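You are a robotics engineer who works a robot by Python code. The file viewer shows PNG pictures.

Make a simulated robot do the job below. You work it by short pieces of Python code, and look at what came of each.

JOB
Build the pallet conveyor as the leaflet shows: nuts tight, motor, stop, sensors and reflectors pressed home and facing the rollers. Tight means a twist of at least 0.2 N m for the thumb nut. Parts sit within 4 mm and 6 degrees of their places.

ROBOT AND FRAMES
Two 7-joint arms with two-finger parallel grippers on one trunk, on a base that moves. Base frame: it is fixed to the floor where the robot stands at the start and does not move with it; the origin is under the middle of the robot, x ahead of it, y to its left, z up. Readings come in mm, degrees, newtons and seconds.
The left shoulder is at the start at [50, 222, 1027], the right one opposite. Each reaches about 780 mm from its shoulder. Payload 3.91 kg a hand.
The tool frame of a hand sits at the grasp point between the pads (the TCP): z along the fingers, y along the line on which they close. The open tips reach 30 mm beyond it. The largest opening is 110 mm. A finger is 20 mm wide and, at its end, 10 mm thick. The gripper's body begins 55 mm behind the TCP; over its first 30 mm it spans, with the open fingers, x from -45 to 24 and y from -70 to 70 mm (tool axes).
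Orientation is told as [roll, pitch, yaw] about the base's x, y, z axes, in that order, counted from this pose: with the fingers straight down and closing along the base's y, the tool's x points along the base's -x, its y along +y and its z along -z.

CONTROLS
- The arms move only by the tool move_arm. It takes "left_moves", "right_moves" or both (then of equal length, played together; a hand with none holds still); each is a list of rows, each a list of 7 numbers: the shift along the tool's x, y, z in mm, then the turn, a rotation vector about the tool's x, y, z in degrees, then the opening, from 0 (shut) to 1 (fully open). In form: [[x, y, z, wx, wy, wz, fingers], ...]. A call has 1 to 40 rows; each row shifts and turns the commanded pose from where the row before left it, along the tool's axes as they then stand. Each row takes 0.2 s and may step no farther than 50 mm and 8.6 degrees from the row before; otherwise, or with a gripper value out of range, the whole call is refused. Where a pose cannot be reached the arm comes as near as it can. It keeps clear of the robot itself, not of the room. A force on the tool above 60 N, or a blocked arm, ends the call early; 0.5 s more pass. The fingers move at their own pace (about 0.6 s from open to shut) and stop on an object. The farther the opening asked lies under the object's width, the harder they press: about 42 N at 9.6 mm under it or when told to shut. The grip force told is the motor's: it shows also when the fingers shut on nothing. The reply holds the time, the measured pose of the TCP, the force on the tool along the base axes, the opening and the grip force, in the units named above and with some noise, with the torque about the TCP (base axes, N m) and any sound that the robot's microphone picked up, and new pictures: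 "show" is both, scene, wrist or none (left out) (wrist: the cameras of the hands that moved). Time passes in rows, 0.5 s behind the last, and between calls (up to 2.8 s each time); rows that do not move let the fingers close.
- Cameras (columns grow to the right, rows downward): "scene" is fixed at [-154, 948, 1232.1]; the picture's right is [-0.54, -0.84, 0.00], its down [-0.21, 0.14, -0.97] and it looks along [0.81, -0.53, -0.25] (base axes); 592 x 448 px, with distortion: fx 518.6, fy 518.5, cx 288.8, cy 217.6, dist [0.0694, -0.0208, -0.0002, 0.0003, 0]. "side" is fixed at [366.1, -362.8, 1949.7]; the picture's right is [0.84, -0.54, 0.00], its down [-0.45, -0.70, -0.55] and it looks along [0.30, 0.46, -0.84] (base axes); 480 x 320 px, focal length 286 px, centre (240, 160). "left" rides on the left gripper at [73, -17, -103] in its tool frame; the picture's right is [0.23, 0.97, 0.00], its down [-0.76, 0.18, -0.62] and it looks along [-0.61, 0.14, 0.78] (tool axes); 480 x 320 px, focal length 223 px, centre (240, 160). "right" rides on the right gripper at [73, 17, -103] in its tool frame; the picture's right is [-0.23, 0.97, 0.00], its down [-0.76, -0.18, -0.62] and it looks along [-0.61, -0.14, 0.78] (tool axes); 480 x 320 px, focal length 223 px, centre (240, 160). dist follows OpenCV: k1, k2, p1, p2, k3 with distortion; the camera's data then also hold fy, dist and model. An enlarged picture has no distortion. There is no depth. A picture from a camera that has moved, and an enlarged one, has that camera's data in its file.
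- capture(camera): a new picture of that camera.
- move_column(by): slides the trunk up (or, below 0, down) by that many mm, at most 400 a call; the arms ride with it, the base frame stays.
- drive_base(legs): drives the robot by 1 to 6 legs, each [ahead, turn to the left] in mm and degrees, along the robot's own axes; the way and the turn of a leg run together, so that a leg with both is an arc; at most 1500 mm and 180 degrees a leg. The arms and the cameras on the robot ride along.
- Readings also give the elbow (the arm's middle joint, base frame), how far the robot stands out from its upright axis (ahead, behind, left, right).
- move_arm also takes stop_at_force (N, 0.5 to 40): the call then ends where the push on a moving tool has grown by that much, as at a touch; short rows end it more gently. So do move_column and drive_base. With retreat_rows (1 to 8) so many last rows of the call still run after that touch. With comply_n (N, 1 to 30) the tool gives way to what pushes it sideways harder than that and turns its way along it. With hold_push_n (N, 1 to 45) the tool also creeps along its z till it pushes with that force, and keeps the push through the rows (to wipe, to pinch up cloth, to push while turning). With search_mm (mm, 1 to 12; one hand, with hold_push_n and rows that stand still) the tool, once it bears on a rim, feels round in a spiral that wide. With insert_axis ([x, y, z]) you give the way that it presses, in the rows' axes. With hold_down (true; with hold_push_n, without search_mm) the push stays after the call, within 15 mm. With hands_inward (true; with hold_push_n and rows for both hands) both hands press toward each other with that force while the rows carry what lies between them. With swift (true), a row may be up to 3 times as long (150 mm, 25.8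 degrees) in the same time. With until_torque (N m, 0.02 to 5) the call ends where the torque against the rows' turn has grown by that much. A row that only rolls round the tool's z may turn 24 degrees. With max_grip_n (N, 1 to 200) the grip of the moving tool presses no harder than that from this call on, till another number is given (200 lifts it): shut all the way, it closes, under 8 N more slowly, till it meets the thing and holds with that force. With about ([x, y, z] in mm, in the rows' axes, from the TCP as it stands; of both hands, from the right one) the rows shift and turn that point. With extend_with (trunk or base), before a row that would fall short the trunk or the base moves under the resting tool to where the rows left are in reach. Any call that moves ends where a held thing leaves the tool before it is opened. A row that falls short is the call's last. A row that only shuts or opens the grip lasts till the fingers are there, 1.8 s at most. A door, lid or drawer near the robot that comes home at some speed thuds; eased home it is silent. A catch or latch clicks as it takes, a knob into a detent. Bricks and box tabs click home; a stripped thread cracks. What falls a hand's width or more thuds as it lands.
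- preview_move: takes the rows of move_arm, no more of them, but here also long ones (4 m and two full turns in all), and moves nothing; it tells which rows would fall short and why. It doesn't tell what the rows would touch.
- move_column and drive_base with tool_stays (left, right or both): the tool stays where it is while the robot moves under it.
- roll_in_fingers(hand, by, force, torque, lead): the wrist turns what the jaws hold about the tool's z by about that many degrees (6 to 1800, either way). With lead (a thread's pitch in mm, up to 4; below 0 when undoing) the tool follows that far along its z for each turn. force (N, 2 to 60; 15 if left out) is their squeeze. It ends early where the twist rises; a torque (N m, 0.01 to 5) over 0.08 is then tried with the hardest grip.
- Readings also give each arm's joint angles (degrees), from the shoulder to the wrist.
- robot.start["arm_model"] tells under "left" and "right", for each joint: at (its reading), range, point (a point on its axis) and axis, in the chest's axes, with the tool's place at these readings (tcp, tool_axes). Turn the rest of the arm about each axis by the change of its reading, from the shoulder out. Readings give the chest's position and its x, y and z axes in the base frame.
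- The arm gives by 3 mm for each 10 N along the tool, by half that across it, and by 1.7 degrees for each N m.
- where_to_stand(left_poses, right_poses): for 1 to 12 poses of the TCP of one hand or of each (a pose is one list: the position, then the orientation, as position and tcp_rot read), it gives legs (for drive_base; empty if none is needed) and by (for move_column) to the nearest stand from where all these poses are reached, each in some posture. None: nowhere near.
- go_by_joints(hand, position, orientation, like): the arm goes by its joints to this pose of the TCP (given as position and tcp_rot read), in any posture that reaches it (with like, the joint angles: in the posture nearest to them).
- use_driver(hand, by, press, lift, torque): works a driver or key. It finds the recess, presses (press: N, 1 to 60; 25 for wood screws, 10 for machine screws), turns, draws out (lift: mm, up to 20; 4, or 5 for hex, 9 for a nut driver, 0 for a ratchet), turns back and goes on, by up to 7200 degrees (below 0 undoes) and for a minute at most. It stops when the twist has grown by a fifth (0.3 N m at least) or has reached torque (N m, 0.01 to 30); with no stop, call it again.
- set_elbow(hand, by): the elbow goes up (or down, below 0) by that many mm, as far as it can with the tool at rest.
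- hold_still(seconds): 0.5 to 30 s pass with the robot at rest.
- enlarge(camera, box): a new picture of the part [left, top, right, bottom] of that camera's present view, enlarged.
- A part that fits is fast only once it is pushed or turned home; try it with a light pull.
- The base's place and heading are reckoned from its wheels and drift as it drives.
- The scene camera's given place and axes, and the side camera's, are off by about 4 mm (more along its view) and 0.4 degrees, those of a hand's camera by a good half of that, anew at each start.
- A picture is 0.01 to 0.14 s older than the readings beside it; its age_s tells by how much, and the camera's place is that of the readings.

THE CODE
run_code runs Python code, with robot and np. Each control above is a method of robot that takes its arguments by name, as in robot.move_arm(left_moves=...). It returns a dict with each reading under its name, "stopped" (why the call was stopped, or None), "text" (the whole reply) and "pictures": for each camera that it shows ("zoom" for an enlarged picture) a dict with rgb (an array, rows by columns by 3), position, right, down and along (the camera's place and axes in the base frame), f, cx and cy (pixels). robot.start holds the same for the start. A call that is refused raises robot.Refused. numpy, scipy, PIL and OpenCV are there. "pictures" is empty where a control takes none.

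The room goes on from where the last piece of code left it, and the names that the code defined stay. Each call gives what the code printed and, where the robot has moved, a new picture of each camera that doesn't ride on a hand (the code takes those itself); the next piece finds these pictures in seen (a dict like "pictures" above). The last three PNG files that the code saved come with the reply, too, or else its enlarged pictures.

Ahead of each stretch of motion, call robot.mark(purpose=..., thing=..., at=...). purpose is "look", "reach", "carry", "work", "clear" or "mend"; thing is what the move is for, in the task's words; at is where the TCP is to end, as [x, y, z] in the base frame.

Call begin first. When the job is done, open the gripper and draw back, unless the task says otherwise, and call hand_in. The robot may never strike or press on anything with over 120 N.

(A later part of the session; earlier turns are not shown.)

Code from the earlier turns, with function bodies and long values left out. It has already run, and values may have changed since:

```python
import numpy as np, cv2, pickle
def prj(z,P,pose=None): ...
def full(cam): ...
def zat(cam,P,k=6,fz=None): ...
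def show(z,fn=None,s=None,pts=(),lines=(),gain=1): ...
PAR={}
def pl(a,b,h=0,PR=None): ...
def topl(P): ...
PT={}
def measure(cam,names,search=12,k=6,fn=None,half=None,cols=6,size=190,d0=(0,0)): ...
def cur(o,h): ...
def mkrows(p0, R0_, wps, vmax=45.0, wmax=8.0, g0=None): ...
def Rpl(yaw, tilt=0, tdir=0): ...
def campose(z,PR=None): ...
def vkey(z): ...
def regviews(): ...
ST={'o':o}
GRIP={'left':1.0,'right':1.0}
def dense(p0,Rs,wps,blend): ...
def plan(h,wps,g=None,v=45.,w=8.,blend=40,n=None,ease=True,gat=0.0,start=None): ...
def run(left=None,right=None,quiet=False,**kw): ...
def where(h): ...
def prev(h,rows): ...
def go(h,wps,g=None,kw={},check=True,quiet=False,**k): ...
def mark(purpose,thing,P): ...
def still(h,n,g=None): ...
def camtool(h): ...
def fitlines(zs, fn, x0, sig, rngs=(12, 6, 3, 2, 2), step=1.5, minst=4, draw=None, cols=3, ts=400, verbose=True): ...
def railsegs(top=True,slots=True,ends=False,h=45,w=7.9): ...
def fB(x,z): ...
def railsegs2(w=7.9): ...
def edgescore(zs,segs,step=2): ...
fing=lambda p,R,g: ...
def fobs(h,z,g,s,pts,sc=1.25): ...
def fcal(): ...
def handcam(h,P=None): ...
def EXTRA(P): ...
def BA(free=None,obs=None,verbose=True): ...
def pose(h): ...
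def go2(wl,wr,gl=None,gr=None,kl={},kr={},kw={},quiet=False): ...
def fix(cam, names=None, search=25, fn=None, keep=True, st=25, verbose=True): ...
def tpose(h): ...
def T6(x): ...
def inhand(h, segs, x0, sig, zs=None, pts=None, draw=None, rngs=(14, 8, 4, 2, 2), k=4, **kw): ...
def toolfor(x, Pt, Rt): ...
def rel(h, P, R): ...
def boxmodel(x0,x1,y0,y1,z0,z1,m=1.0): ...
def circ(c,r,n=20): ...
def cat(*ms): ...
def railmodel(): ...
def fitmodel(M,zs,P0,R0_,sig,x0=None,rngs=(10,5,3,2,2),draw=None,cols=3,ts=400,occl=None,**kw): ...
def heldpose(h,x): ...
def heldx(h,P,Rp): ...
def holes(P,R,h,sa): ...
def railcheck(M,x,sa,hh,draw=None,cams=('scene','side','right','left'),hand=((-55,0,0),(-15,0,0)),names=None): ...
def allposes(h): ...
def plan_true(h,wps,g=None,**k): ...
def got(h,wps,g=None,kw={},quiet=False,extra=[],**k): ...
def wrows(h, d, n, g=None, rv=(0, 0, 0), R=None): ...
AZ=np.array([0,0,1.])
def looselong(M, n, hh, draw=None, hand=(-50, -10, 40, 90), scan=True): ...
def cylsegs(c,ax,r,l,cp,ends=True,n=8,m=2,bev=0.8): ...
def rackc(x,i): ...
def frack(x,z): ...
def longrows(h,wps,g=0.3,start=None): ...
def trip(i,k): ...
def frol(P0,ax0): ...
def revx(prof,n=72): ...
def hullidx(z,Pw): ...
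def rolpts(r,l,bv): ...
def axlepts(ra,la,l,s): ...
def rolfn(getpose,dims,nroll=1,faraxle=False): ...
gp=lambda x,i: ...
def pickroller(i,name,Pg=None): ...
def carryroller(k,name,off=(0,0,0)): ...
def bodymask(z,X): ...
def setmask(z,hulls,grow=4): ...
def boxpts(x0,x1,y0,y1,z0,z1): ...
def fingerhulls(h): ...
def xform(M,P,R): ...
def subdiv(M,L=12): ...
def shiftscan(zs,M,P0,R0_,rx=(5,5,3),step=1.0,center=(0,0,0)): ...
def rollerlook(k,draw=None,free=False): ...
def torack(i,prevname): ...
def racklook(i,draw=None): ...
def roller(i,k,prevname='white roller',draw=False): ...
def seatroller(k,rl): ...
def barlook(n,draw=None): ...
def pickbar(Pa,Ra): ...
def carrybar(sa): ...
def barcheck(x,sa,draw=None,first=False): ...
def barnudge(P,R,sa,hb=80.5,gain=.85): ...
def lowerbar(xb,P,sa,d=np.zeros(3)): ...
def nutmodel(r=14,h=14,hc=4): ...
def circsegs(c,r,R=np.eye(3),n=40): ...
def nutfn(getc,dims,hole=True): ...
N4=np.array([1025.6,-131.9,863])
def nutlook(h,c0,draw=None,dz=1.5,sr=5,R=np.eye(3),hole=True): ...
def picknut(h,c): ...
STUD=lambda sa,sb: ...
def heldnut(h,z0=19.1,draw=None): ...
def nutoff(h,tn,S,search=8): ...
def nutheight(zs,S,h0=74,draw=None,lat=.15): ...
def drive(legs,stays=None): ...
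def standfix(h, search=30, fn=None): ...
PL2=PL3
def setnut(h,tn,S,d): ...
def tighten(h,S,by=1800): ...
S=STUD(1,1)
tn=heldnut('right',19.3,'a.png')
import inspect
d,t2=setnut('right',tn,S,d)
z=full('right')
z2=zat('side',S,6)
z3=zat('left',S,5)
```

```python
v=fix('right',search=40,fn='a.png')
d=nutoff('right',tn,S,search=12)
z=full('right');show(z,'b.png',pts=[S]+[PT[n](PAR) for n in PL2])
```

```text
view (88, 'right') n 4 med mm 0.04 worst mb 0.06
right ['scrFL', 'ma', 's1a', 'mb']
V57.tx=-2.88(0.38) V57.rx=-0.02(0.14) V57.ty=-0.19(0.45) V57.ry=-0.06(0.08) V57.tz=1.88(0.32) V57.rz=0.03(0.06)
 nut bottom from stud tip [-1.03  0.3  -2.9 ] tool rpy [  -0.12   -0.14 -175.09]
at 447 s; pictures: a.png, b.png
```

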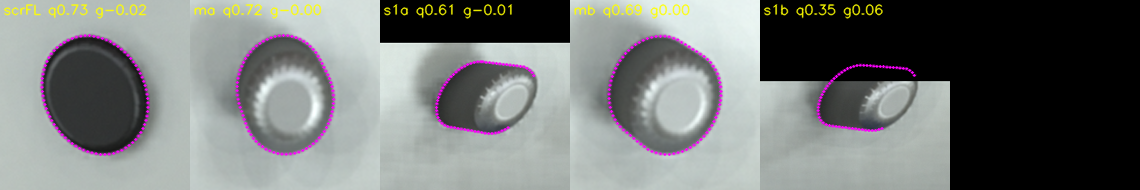

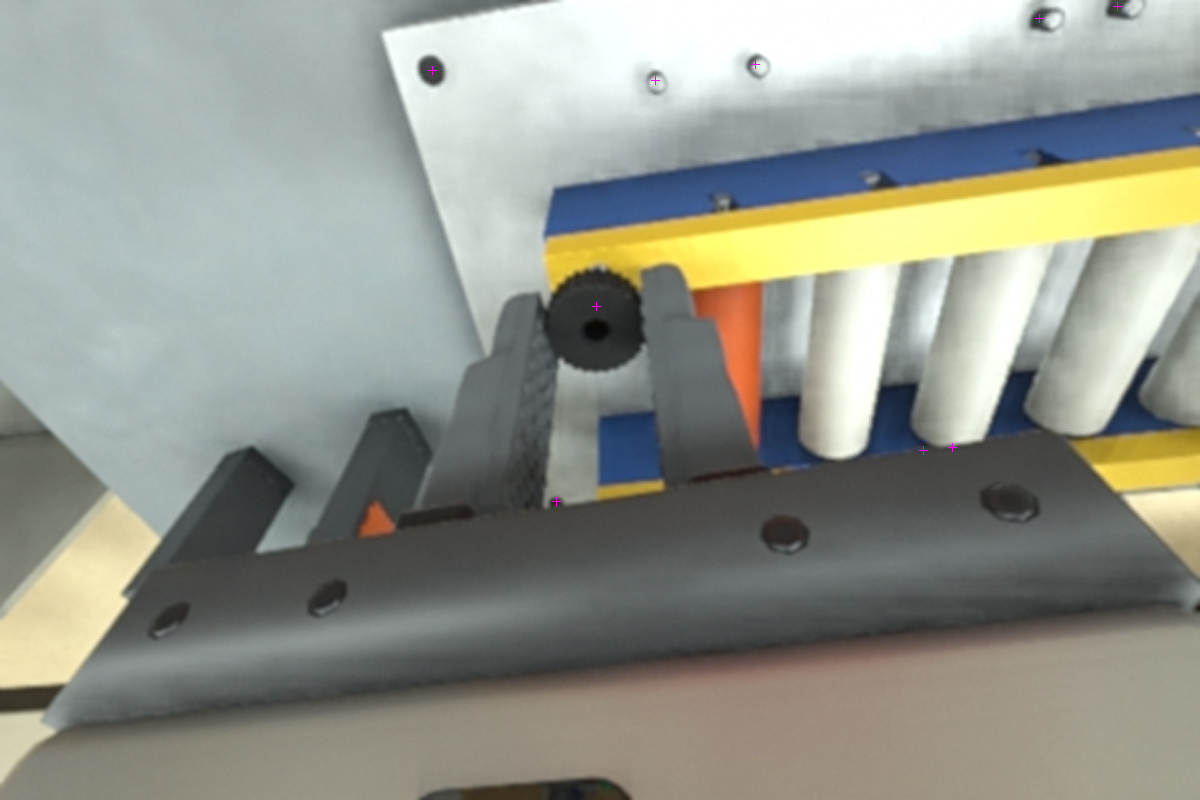

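```python
h='right'
o=run(right=wrows(h,-d*[.8,.8,0]-0.5*AZ,1)+wrows(h,-7*AZ,4)+wrows(h,-7.5*AZ,6),stop_at_force=6,quiet=True);print(o['stopped'],o[h+'_ft_force'])
d=nutoff(h,tn,S,search=25);t2=heldnut(h,tn[2],'a.png');print(t2-tn)
```

```text
None [2.5, 1.2, 4.1]
 nut bottom from stud tip [ -0.54   0.19 -15.29] tool rpy [  -0.22    0.1  -175.15]
fit [ 0.49  0.42 -0.01] sd [0.06 0.06 0.05] n 100 inl 0.37 med mm 0.199
 nut top in tool [ 0.58 -0.26 19.32] plate [ 54.87 176.23  76.  ]
[0.085 0.012 0.009]
at 449 s; pictures: scene, side, a.png
```

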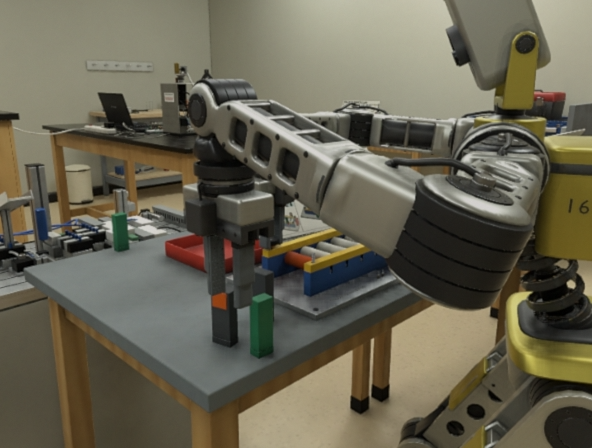

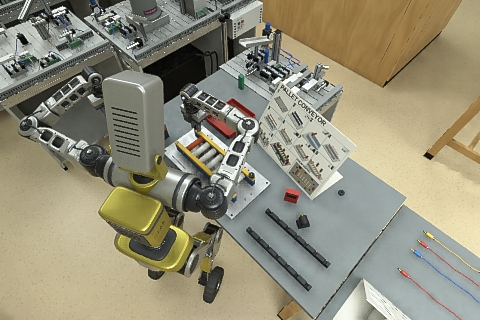

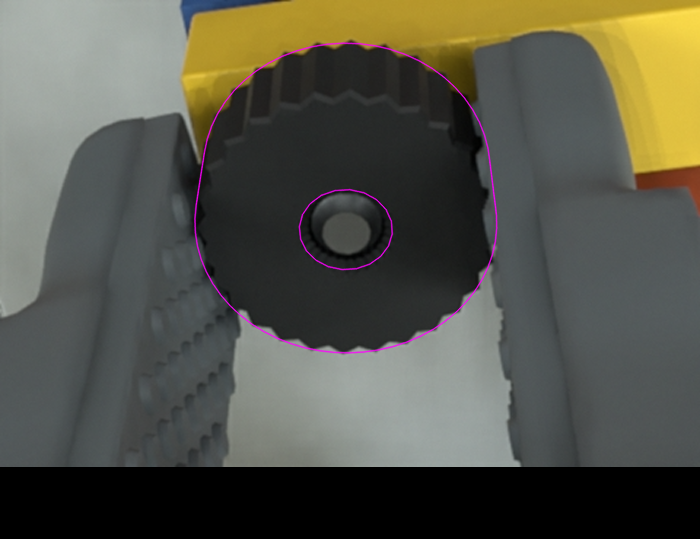

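```python
hh=tighten('right',S);print(ST['o']['text'])
```

```text
t=514.1 stop=None
 right p=[660.4, 456.1, 953.8] r=[-0.6, -0.3, 145.7] F=[0.01, -0.33, -0.55] T=[0.0, -0.01, 0.01] gap=39.1 gf=0.1
    q=[94.2, 6.1, -88.3, 83.1, -86.6, 92.0, 146.8] elbow=[752.1, 176.5, 1128.3]
 base=[335.3, 167.7, 35.5] chest=[331.9, 169.8, 1107.2]
 >> stops so far: 1
 >> fingers rolled: 1130.0
 >> strokes: 7
tcp  [ 57.8  172.71  93.38] [ -0.6   -0.3  134.63]
cam  [ 57.66 172.73  92.71] [ -0.76  -0.15 134.7 ]
true [ 55.46 175.49  92.1 ] [ -0.75  -0.24 134.71]
fit [ 0.   -0.01  0.42] sd [0.04 0.04 0.1 ] n 194 inl 0.36 med mm 0.185
 nut top h=73.42 (seated 72.3)
time: 514.1
left_position: [369.6, 691.5, 1010.0]
left_tcp_rot: [0.1, 0.1, 98.8]
left_ft_force: [0.5, 0.0, 0.2]
left_mean force: [0.23, -0.29, 0.03]
left_torque: [0.01, -0.03, -0.01]
left_finger_gap: 41.4
left_finger_force: 0.0
left_joint angles: [91.3, 87.4, -72.8, 114.7, -81.8, 106.8, -88.1]
left_elbow: [99.2, 642.6, 1112.8]
right_position: [660.4, 456.1, 953.8]
right_tcp_rot: [-0.6, -0.3, 145.7]
right_ft_force: [-0.6, -0.5, -0.2]
right_mean force: [0.01, -0.33, -0.55]
right_torque: [0.0, -0.01, 0.01]
right_finger_gap: 39.1
right_finger_force: 0.1
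right_joint angles: [94.2, 6.1, -88.3, 83.1, -86.6, 92.0, 146.8]
right_elbow: [752.1, 176.5, 1128.3]
trunk travel left (down, up): [-349.0, 134.0]
robot x, y, heading: [335.3, 167.7, 35.5]
stands out: [493.0, 293.0, 579.0, 293.0]
chest position: [331.9, 169.8, 1107.2]
chest axes: [[0.8151, 0.5793, 0.0], [-0.5793, 0.8151, 0.0], [0.0, 0.0, 1.0]]
stops so far: 1
fingers rolled: 1130.0
strokes: 7
at 514 s; pictures: scene, side, a.png
```

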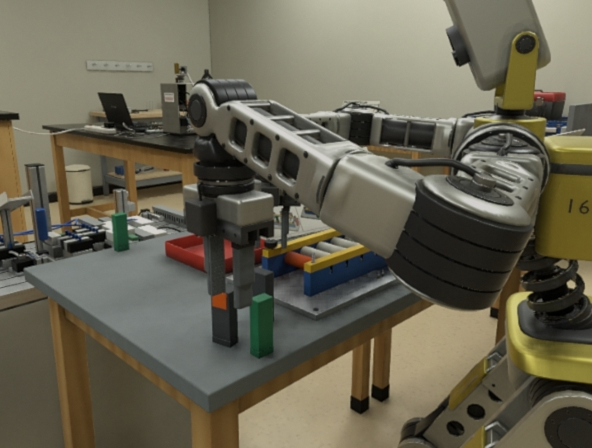

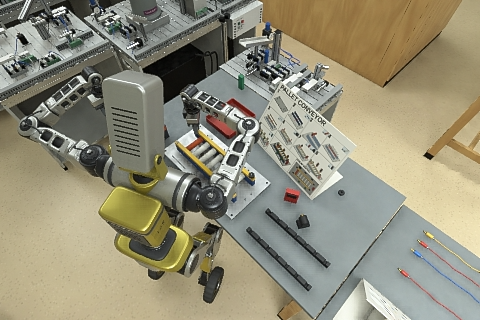

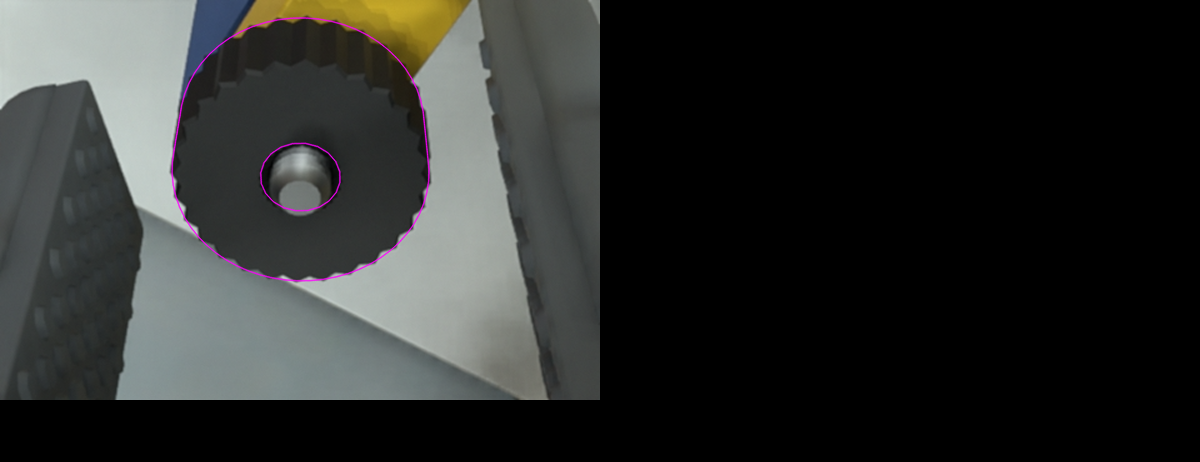

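```python
hh=tighten('right',S,720)
```

```text
t=555.0 stop=it turns too hard, or the strokes slip, at about 0.33 N m
 right p=[658.8, 456.0, 951.8] r=[-0.5, 0.2, 165.9] F=[0.02, 0.1, -0.02] T=[0.01, 0.02, 0.03] gap=39.5 gf=0.1
    q=[93.6, 5.7, -87.9, 82.7, -87.2, 92.8, 126.7] elbow=[747.2, 180.4, 1124.9]
 base=[335.3, 167.7, 35.5] chest=[331.9, 169.8, 1107.2]
 >> stops so far: 1
 >> fingers rolled: 320.0
 >> strokes: 5
 >> stopped: it turns too hard, or the strokes slip, at about 0.33 N m
tcp  [ 56.21 172.91  91.38] [ -0.5    0.2  154.83]
cam  [ 57.77 173.62  90.07] [ -0.27   0.31 154.66]
true [ 55.18 176.07  90.64] [ -0.31   0.2  154.75]
fit [ 0.02  0.03 -0.46] sd [0.04 0.03 0.1 ] n 190 inl 0.36 med mm 0.166
 nut top h=72.54 (seated 72.3)
at 555 s; pictures: scene, side, a.png
```

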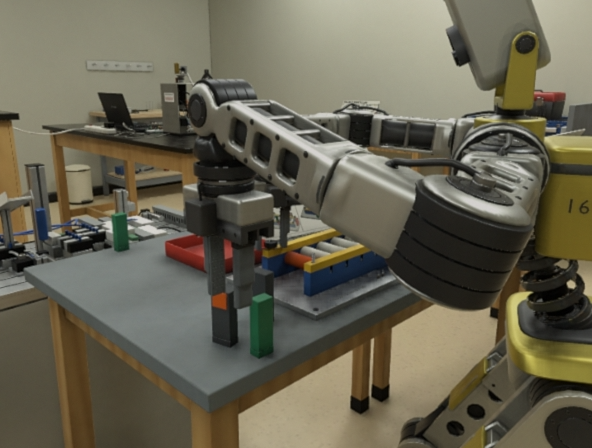

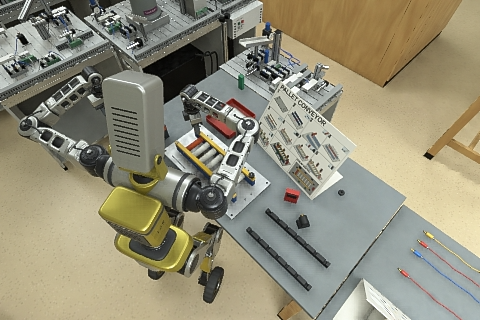

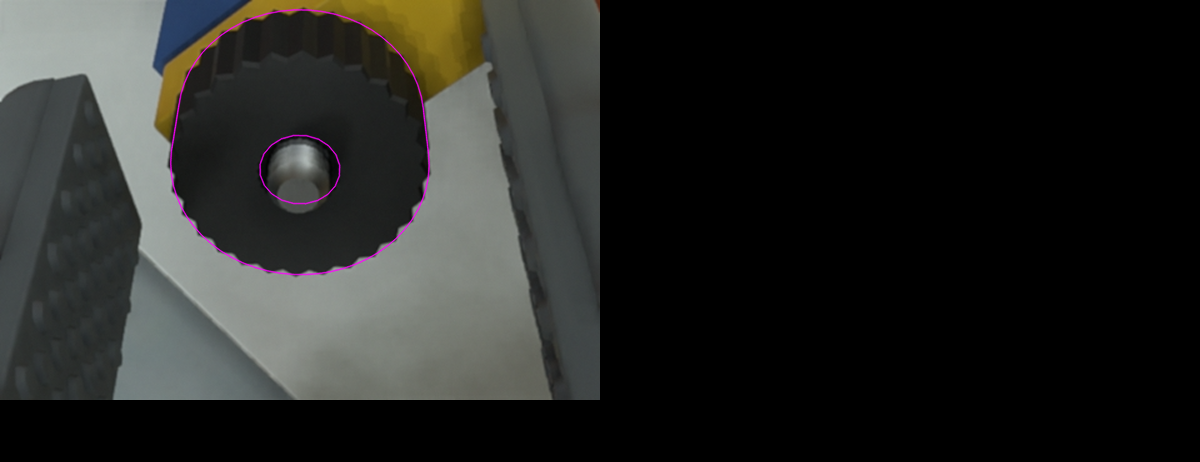

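```python
print(topl(N4))
z=zat('side',pl(190,-430,0),4);show(z,'a.png',pts=[N4])
z=zat('side',pl(100,-400,20),6);show(z,'b.png')
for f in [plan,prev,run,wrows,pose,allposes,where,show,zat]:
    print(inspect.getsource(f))
```

```text
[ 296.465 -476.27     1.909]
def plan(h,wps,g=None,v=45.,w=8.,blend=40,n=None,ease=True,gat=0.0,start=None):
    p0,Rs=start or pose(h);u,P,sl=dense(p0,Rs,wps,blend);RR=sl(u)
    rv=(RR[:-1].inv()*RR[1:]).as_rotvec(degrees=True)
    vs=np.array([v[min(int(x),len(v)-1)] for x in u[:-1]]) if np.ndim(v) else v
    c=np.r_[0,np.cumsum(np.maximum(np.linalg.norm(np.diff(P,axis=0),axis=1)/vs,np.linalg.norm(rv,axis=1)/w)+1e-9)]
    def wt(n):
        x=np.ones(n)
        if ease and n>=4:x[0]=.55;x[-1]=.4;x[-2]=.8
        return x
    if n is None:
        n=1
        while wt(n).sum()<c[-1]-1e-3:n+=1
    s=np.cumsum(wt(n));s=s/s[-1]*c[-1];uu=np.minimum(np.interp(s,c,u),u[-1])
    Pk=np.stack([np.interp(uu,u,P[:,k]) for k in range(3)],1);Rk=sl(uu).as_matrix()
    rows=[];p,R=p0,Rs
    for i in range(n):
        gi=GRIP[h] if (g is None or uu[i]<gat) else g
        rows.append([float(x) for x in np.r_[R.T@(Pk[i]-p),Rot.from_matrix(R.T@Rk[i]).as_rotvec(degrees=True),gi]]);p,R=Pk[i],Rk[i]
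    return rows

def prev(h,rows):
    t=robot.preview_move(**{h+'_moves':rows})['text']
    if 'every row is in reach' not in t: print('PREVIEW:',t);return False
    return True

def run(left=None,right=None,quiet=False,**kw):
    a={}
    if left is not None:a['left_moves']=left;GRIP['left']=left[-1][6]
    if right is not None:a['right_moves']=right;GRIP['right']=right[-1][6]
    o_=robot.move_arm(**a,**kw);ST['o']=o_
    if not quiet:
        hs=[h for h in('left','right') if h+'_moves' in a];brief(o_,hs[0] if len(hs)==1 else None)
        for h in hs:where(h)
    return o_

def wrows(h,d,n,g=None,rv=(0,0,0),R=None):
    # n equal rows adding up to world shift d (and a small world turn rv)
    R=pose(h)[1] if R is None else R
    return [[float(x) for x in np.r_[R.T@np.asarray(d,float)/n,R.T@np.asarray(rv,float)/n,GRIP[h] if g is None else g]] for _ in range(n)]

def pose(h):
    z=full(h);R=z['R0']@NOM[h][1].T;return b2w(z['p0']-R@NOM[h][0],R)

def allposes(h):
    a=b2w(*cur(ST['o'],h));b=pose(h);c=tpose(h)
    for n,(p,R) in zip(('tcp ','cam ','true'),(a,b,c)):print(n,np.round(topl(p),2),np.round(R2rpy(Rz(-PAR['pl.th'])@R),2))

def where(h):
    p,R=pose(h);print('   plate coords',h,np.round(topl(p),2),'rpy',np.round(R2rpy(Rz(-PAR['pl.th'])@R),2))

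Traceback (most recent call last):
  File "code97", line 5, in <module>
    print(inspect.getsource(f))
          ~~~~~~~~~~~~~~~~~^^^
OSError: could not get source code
at 555 s; pictures: a.png, b.png
```

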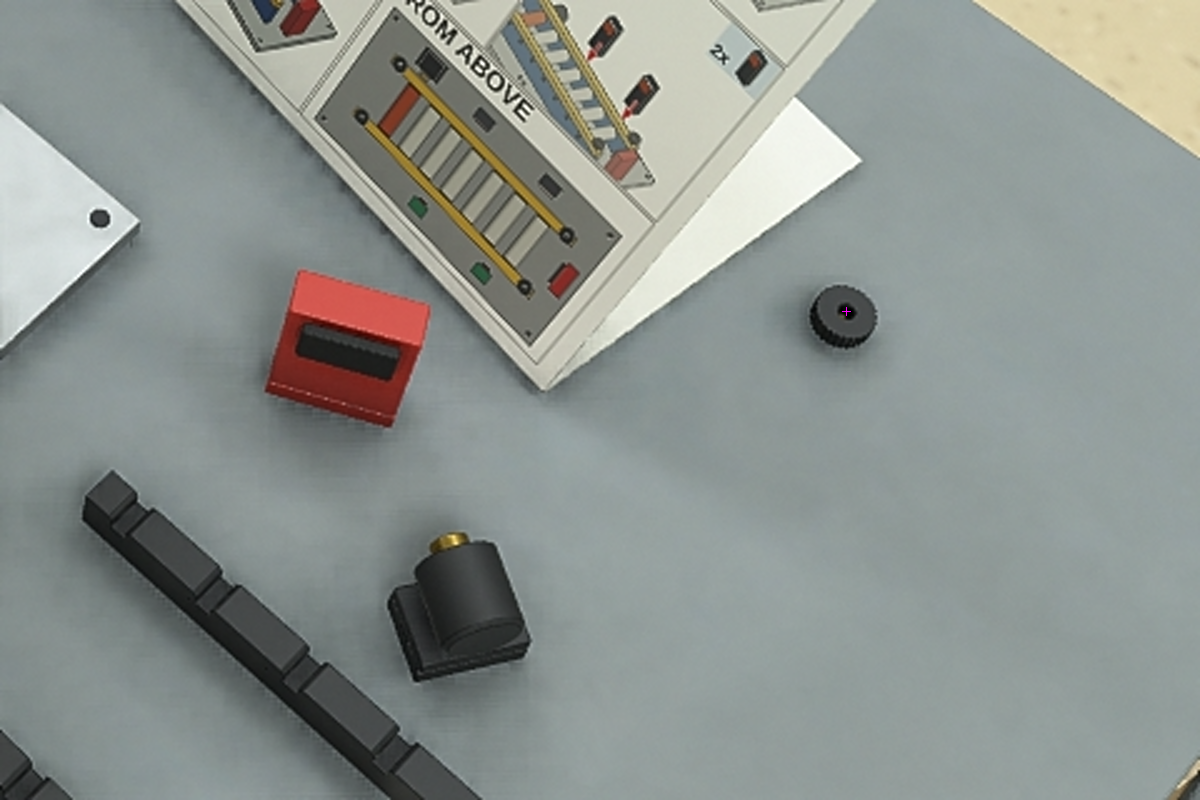

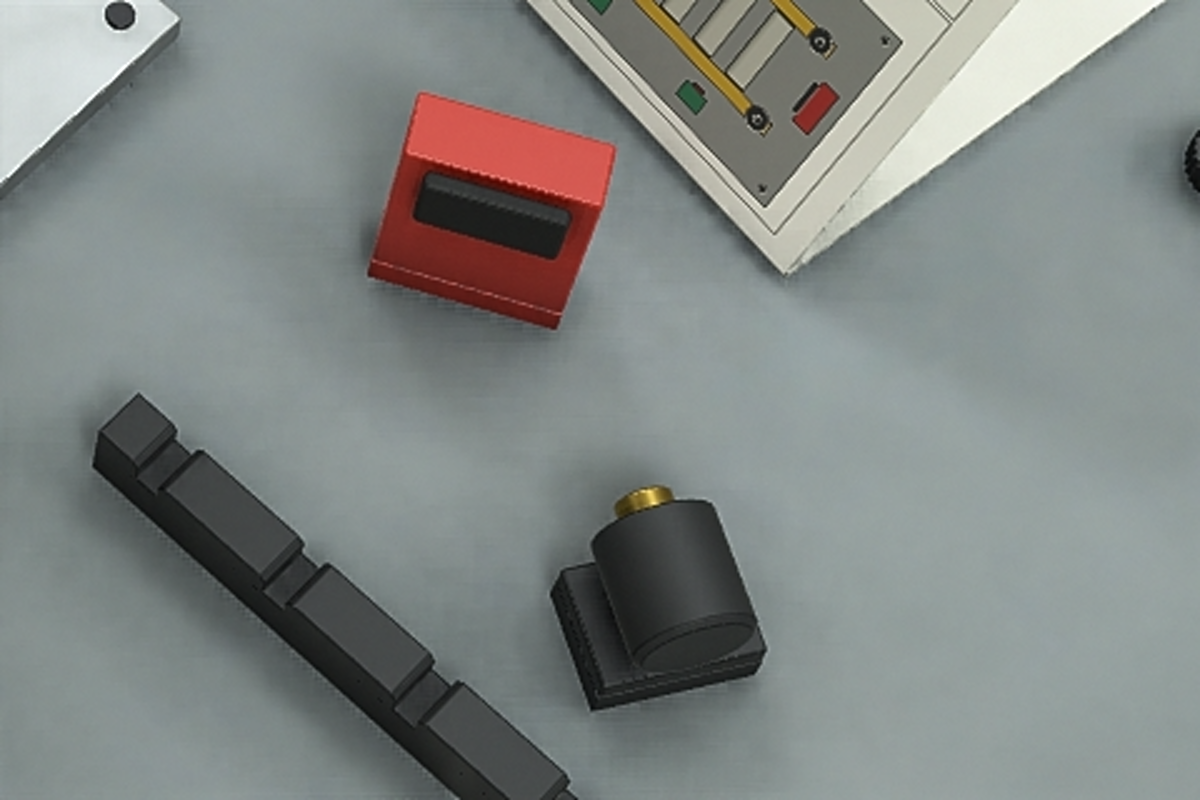

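```python
h='right'
p,R=pose(h);a=topl(p)
R4=Rpl(81,8,81)
mark('reach','thumb nut',N4+[0,0,19])
wps=[(pl(a[0],a[1],135),None),(pl(50,-200,138),Rpl(105)),(pl(150,-455,125),R4)]
rows=plan(h,wps,0.42,gat=1.0,blend=35);print(len(rows),prev(h,rows))
```

```text
17 True
at 555 s; pictures: scene, side
```

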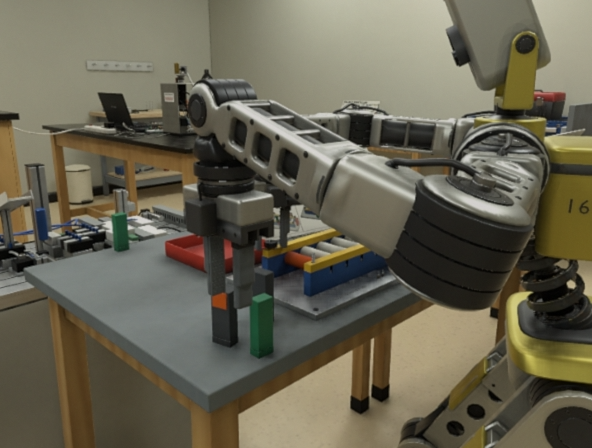

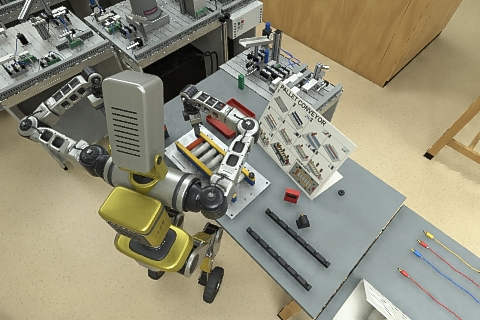

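```python
o=run(right=rows)
z=full('right');show(z,'a.png',pts=[N4])
```

```text
t=558.8 stop=None
 right p=[875.4, -143.2, 986.8] r=[0.1, -8.0, 92.5] F=[0.1, 0.3, 0.4] T=[0.02, 0.02, 0.01] gap=46.3 gf=0.1
    q=[94.2, 107.3, -79.4, 94.9, -82.3, 101.8, 112.2] elbow=[613.2, -256.6, 1103.0]
 base=[335.3, 167.7, 35.5] chest=[333.2, 169.2, 1102.3]
 >> right joints allow a turn about the tool's z of: [60.0, -280.0]
 >> stops so far: 1
   plate coords right [ 154.26 -456.9   124.95] rpy [ 0.16 -8.04 81.45]
at 559 s; pictures: scene, side, a.png
```

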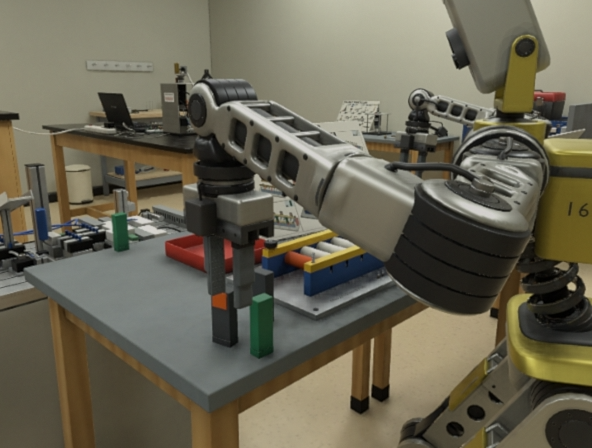

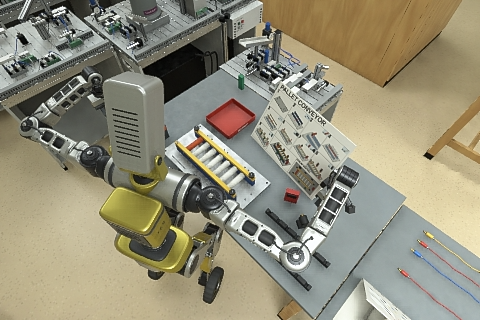

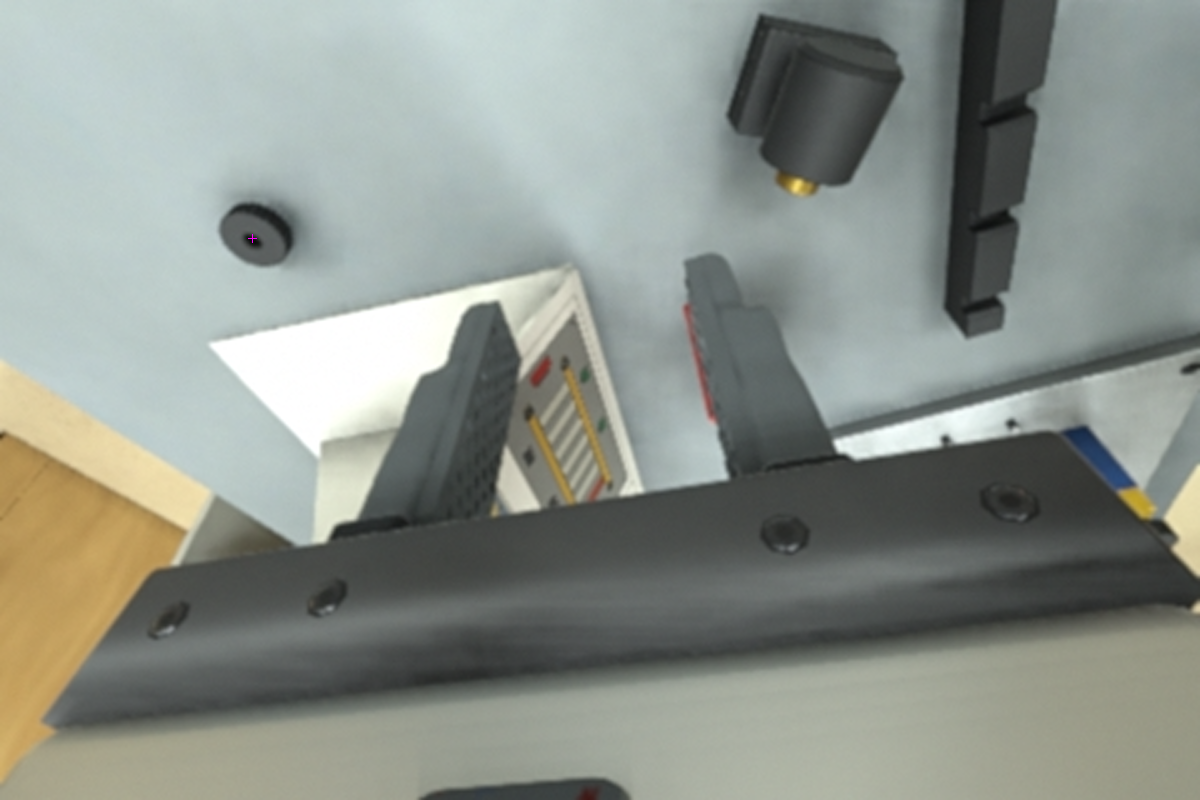

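```python
fix('right',search=25)
ZM=[zat('right',pl(72,-440,15),4)];show(ZM[0],'b.png')
ZM.append(zat('side',pl(72,-440,15),6))
c=nutlook(h,N4,'c.png')
zt=R4[:,2]
P1=c-zt*(19.8+30)
o=go(h,[(pl(235,-492,85),R4),(P1,R4)],blend=40)
z=full('right');show(z,'a.png',pts=[c])
```

```text
view (98, 'right') n 3 med mm 0.04 worst stb 0.09
right ['scrNR', 'sta', 'stb']
V61.tx=0.45(0.58) V61.rx=-0.04(0.12) V61.ty=-0.14(0.86) V61.ry=-0.06(0.12) V61.tz=0.80(0.84) V61.rz=-0.08(0.07)
fit [ 0.34  1.75 -0.38] sd [0.36 0.22 0.48] n 196 inl 0.58 med mm 0.141
 nut top in tool [  14.2  -144.27  121.91] plate [ 297.15 -474.63    1.53]
t=560.3 stop=None
 right p=[1018.6, -139.6, 913.3] r=[-0.2, -8.2, 92.1] F=[0.4, 0.7, 0.1] T=[-0.03, -0.02, 0.01] gap=46.3 gf=0.0
    q=[85.9, 79.2, -84.6, 49.4, -83.3, 89.9, 93.6] elbow=[730.7, -173.4, 1098.7]
 base=[335.3, 167.7, 35.5] chest=[333.1, 169.2, 1102.3]
 >> right joints allow a turn about the tool's z of: [70.0, -260.0]
 >> stops so far: 1
   plate coords right [ 295.6  -480.03   52.6 ] rpy [-0.23 -8.25 80.96]
at 560 s; pictures: scene, side, b.png, c.png, a.png
```

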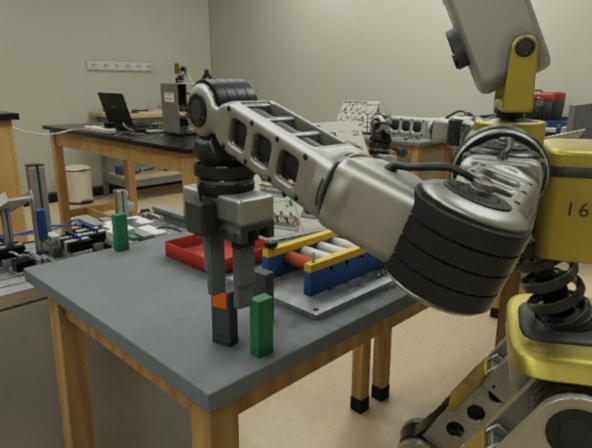

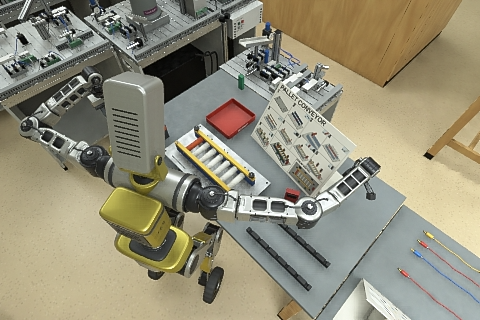

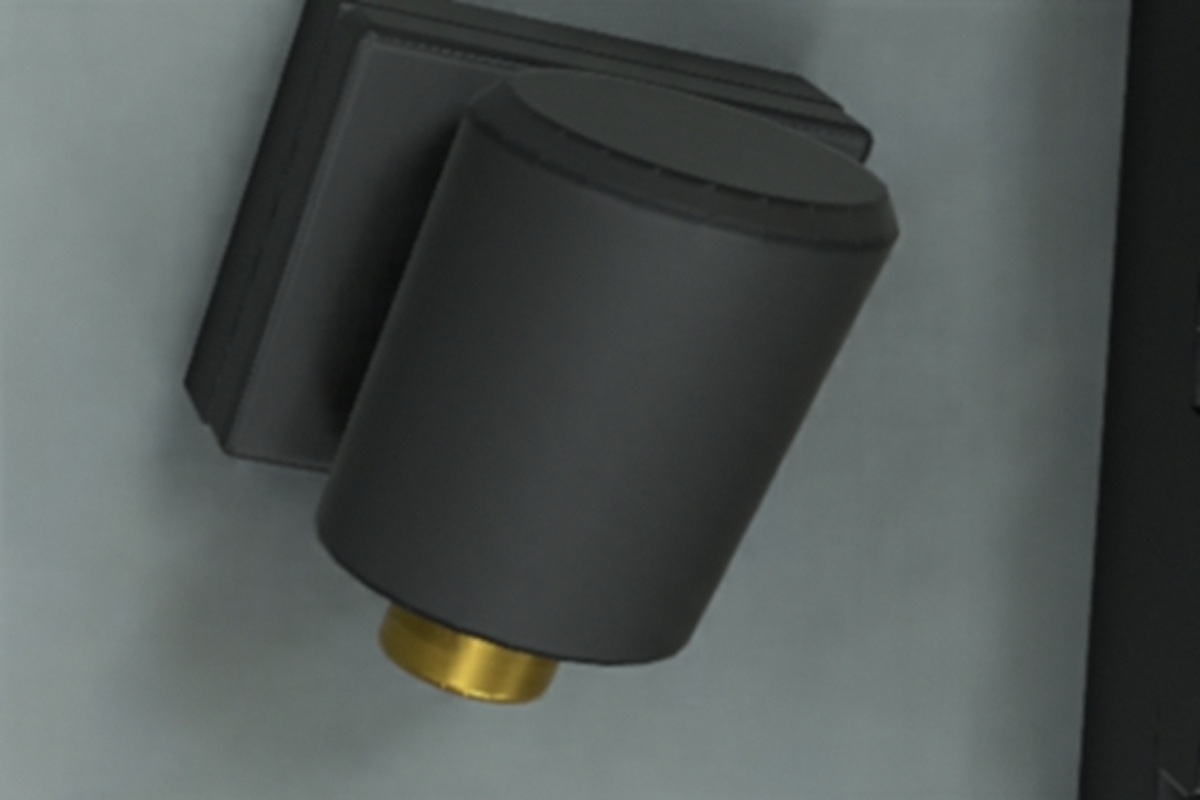

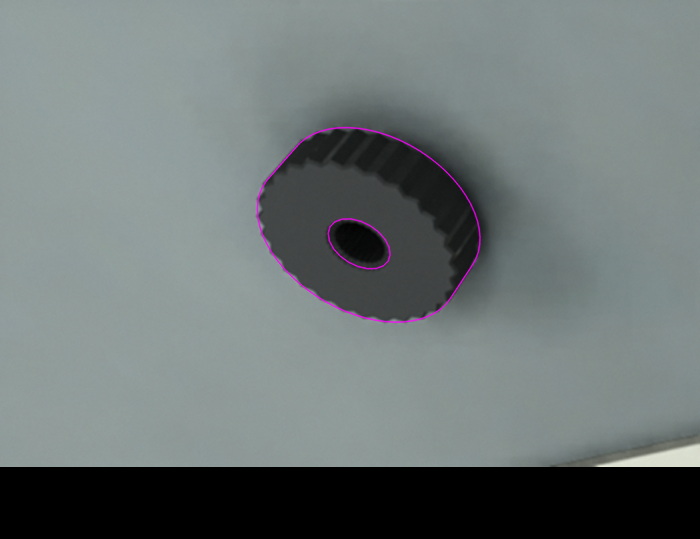

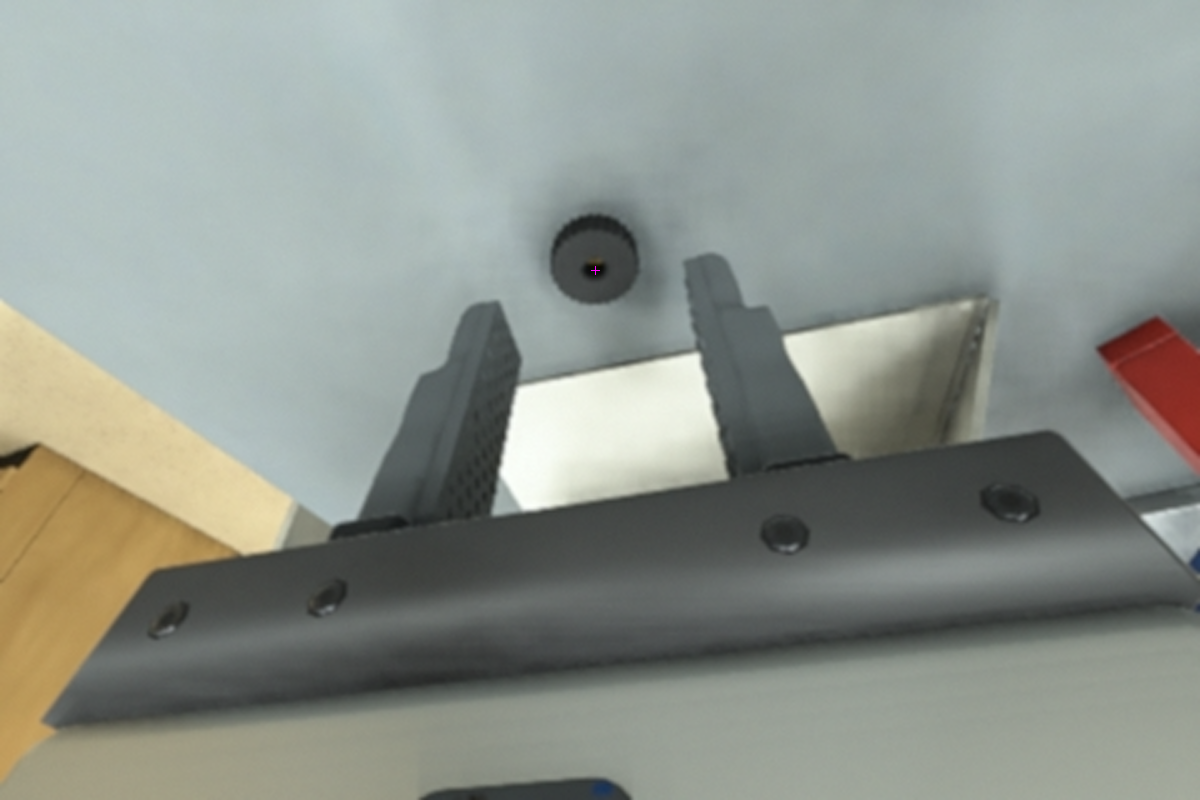

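```python
c=nutlook(h,c,'a.png')
p,R=tpose(h);t=R.T@(c-p);dz=t[2]-20.0
rows=[[t[0]-0.0,t[1],dz*.45,0,0,0,.42],[0,0,dz*.3,0,0,0,.42],[0,0,dz*.25,0,0,0,.42]]
o=run(right=[[float(x) for x in r] for r in rows],quiet=True)
c2=nutlook(h,c);p,R=tpose(h);t=R.T@(c2-p);print(o['right_ft_force'])
fixr=[[float(t[0]*.9),float(t[1]*.5),0,0,0,0,GRIP[h]]] if abs(t[0])>1.5 else []
o=run(right=fixr+still(h,1,0.0));
z=zat(h,c2,4);show(z,'b.png')
```

```text
fit [ 0.05 -0.7   0.7 ] sd [0.05 0.19 0.3 ] n 192 inl 0.38 med mm 0.182
 nut top in tool [ 2.4  -0.49 50.56] plate [ 297.05 -475.32    2.22]
fit [ 0.64  0.69 -0.88] sd [0.04 0.17 0.22] n 190 inl 0.32 med mm 0.167
 nut top in tool [-0.73 -0.27 18.82] plate [ 297.82 -474.77    1.34]
[-0.5, -0.3, -0.3]
t=561.8 stop=None
 right p=[1019.3, -137.3, 881.1] r=[-0.3, -8.2, 92.2] F=[0.22, 0.36, 0.02] T=[0.0, -0.01, 0.0] gap=24.5 gf=42.0
    q=[81.0, 78.9, -85.7, 49.4, -80.2, 84.7, 93.0] elbow=[730.3, -174.3, 1090.9]
 base=[335.3, 167.7, 35.5] chest=[333.2, 169.3, 1102.3]
 >> right joints allow a turn about the tool's z of: [80.0, -260.0]
 >> stops so far: 1
   plate coords right [ 296.88 -477.87   19.67] rpy [-0.33 -8.22 81.04]
at 562 s; pictures: scene, side, a.png, b.png
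```

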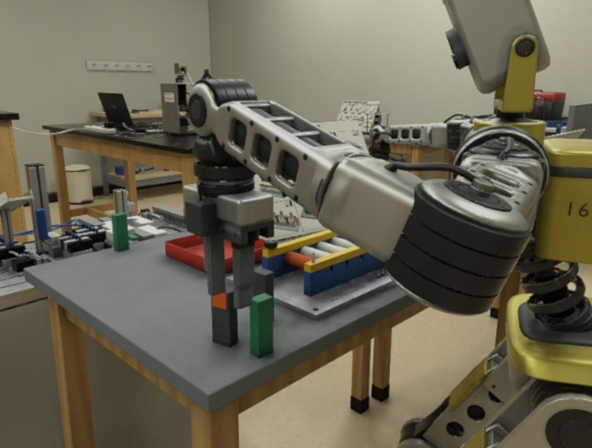

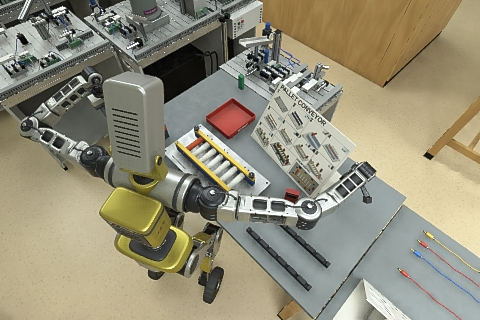

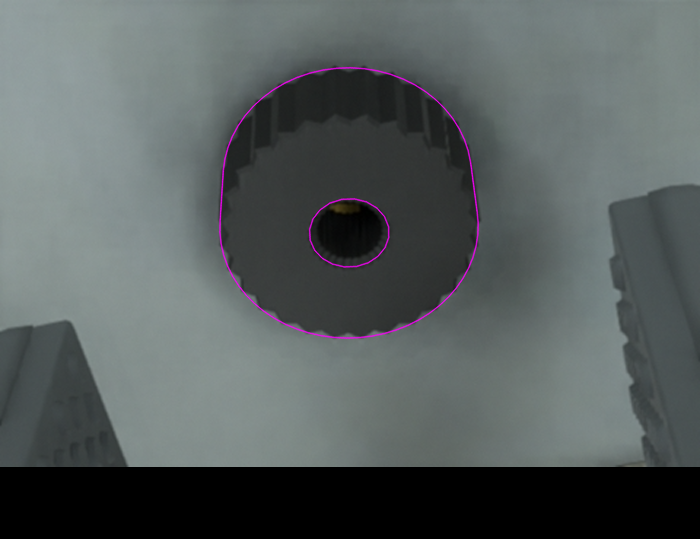

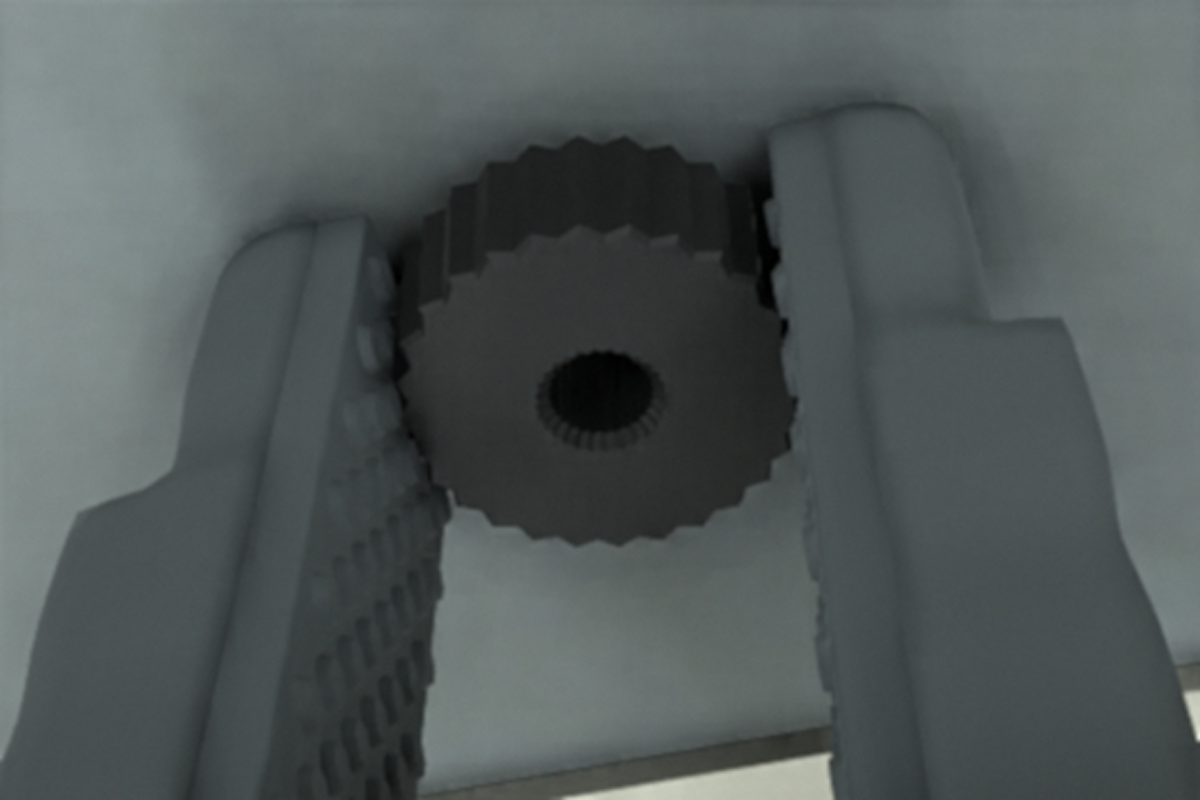

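```python
p,R=tpose(h);RN4=R.T.copy()
c3=nutlook(h,c2,'a.png',dz=0.3,sr=2);tn=R.T@(c3-p);print(tn)
print(list(PT.keys()));print(PL2)
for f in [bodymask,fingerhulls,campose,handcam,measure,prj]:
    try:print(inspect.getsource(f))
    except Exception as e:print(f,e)
```

```text
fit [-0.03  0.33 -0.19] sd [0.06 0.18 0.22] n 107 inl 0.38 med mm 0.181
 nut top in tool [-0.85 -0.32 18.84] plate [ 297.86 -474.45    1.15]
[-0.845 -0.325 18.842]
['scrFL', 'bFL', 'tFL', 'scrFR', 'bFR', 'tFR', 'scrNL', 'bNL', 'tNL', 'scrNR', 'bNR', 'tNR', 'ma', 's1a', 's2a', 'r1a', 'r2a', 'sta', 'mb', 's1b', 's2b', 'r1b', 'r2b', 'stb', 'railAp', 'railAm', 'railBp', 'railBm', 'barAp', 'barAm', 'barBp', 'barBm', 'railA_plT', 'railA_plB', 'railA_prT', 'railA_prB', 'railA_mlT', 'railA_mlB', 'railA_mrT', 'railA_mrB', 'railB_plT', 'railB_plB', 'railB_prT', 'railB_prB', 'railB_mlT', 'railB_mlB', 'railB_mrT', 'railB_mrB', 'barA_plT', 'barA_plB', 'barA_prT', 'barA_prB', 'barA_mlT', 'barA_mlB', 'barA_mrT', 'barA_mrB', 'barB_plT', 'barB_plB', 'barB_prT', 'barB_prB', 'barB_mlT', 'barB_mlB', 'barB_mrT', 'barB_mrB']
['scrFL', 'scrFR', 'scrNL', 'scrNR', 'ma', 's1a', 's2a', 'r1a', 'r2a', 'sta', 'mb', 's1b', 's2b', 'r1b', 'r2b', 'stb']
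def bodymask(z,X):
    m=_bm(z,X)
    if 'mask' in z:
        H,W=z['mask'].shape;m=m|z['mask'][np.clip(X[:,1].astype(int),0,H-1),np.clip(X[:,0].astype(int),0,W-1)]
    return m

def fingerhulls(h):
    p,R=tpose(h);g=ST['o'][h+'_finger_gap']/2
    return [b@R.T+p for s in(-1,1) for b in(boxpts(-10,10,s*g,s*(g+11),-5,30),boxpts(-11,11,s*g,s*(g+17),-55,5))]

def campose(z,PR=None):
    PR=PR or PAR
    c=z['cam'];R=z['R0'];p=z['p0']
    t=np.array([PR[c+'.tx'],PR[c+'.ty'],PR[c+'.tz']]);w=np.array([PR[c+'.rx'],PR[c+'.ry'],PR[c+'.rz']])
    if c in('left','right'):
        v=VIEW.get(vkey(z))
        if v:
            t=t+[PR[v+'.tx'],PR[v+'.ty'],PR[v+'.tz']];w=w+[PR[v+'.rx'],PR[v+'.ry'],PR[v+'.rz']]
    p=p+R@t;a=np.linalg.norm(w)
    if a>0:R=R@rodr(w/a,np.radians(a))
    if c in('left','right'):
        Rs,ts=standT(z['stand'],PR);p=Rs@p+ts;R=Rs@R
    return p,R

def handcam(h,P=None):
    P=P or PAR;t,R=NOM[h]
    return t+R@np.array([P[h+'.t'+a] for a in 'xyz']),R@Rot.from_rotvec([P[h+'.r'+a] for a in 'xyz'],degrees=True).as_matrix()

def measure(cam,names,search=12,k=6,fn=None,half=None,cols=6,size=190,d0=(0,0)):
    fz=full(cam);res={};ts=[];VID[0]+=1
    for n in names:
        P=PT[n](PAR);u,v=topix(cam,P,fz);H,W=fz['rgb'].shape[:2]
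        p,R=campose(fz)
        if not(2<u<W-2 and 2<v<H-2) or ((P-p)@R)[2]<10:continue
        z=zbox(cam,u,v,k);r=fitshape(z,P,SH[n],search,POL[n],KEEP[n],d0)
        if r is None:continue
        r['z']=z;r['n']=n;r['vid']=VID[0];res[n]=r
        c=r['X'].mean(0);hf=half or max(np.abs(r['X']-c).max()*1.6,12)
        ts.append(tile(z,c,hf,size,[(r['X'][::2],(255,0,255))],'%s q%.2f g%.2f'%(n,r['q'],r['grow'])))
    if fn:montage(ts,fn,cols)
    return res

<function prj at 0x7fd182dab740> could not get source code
at 562 s; pictures: a.png
```

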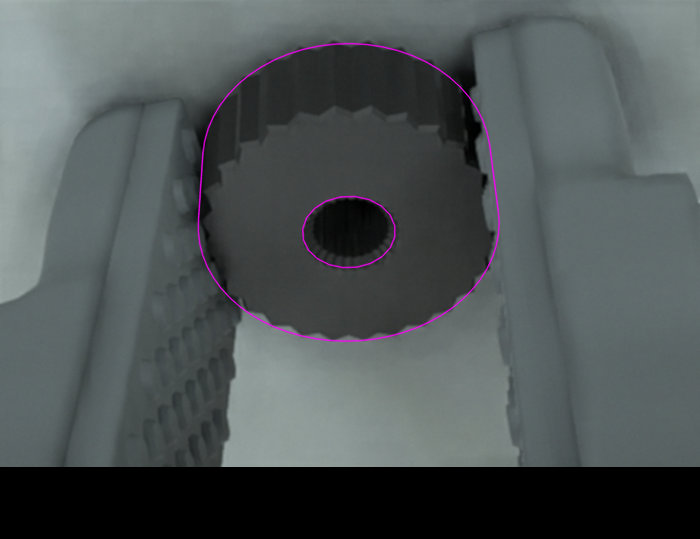

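```python
def hitbox(a,b,lo,hi):
    d=b-a;d[np.abs(d)<1e-9]=1e-9;t1=(lo-a)/d;t2=(hi-a)/d
    return max(np.minimum(t1,t2).max(),0)<min(np.maximum(t1,t2).min(),0.98)
OCC=[(np.array([-63,-187,0.]),np.array([-47,187,58.5])),(np.array([47,-187,0.]),np.array([63,187,58.5])),(np.array([-47,-150,22.]),np.array([47,150,46.]))]
def seenfrom(h,p,R,gap=25,held=None,names=None):
    t,Rc=handcam(h);pc=p+R@t;Rw=R@Rc;z0=full(h);p0,R0=campose(z0);out=[]
    for n in names or PL2:
        P=PT[n](PAR);x=(P-pc)@Rw
        if x[2]<10:continue
        X=prj(z0,(p0+R0@x)[None])
        if not(6<X[0,0]<474 and 6<X[0,1]<314) or bodymask(z0,X)[0]:continue
        if any(hitbox(topl(pc),topl(P),lo,hi) for lo,hi in OCC):continue
        a=R.T@(pc-p);b=R.T@(P-p);g=gap/2
        bx=[(np.array([-13,-g-19,-55.]),np.array([13,-g+2,32.])),(np.array([-13,g-2,-55.]),np.array([13,g+19,32.]))]+(held or [])
        if any(hitbox(a.copy(),b,lo,hi) for lo,hi in bx):continue
        out.append(n)
    return out
S=STUD(-1,1)
for psi in range(90,300,15):
    Rt=Rpl(psi,8.2,psi)
    print(psi,[seenfrom(h,S+[0,0,dz+13.8]-Rt@tn,Rt,held=[(np.array([-15,-15,17.]),np.array([15,15,35.]))],names=PL2+['tNL']) for dz in(20,3,-15)])
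```

```text
90 [['scrFL', 'scrNL'], ['scrNL'], ['scrNL', 'tNL']]
105 [['scrFL'], [], ['tNL']]
120 [['scrFL'], ['scrFL'], ['scrFL', 'tNL']]
135 [['scrFL'], ['scrFL'], ['tNL']]
150 [[], [], ['tNL']]
165 [[], [], ['tNL']]
180 [[], [], ['tNL']]
195 [['scrNL'], ['scrNL'], ['tNL']]
210 [['scrNL'], ['scrNL'], ['scrNL', 'tNL']]
225 [['scrNL'], ['scrNL'], ['scrNL', 'tNL']]
240 [['scrNL', 's1a', 's2a', 's1b', 's2b'], ['scrNL', 's1a', 's2a', 's1b', 's2b'], ['scrNL', 's1a', 's1b', 'tNL']]
255 [['scrNL', 's1a', 'mb', 's1b'], ['scrNL'], ['scrNL', 'tNL']]
270 [['scrNL', 'r1a', 'r1b'], ['scrNL', 'r1a', 'r1b'], ['scrNL', 'r1a', 'r1b', 'tNL']]
285 [['scrFL'], ['scrFL'], ['scrFL', 'scrNL', 'tNL']]
at 562 s; pictures: none, as the robot has not moved
```

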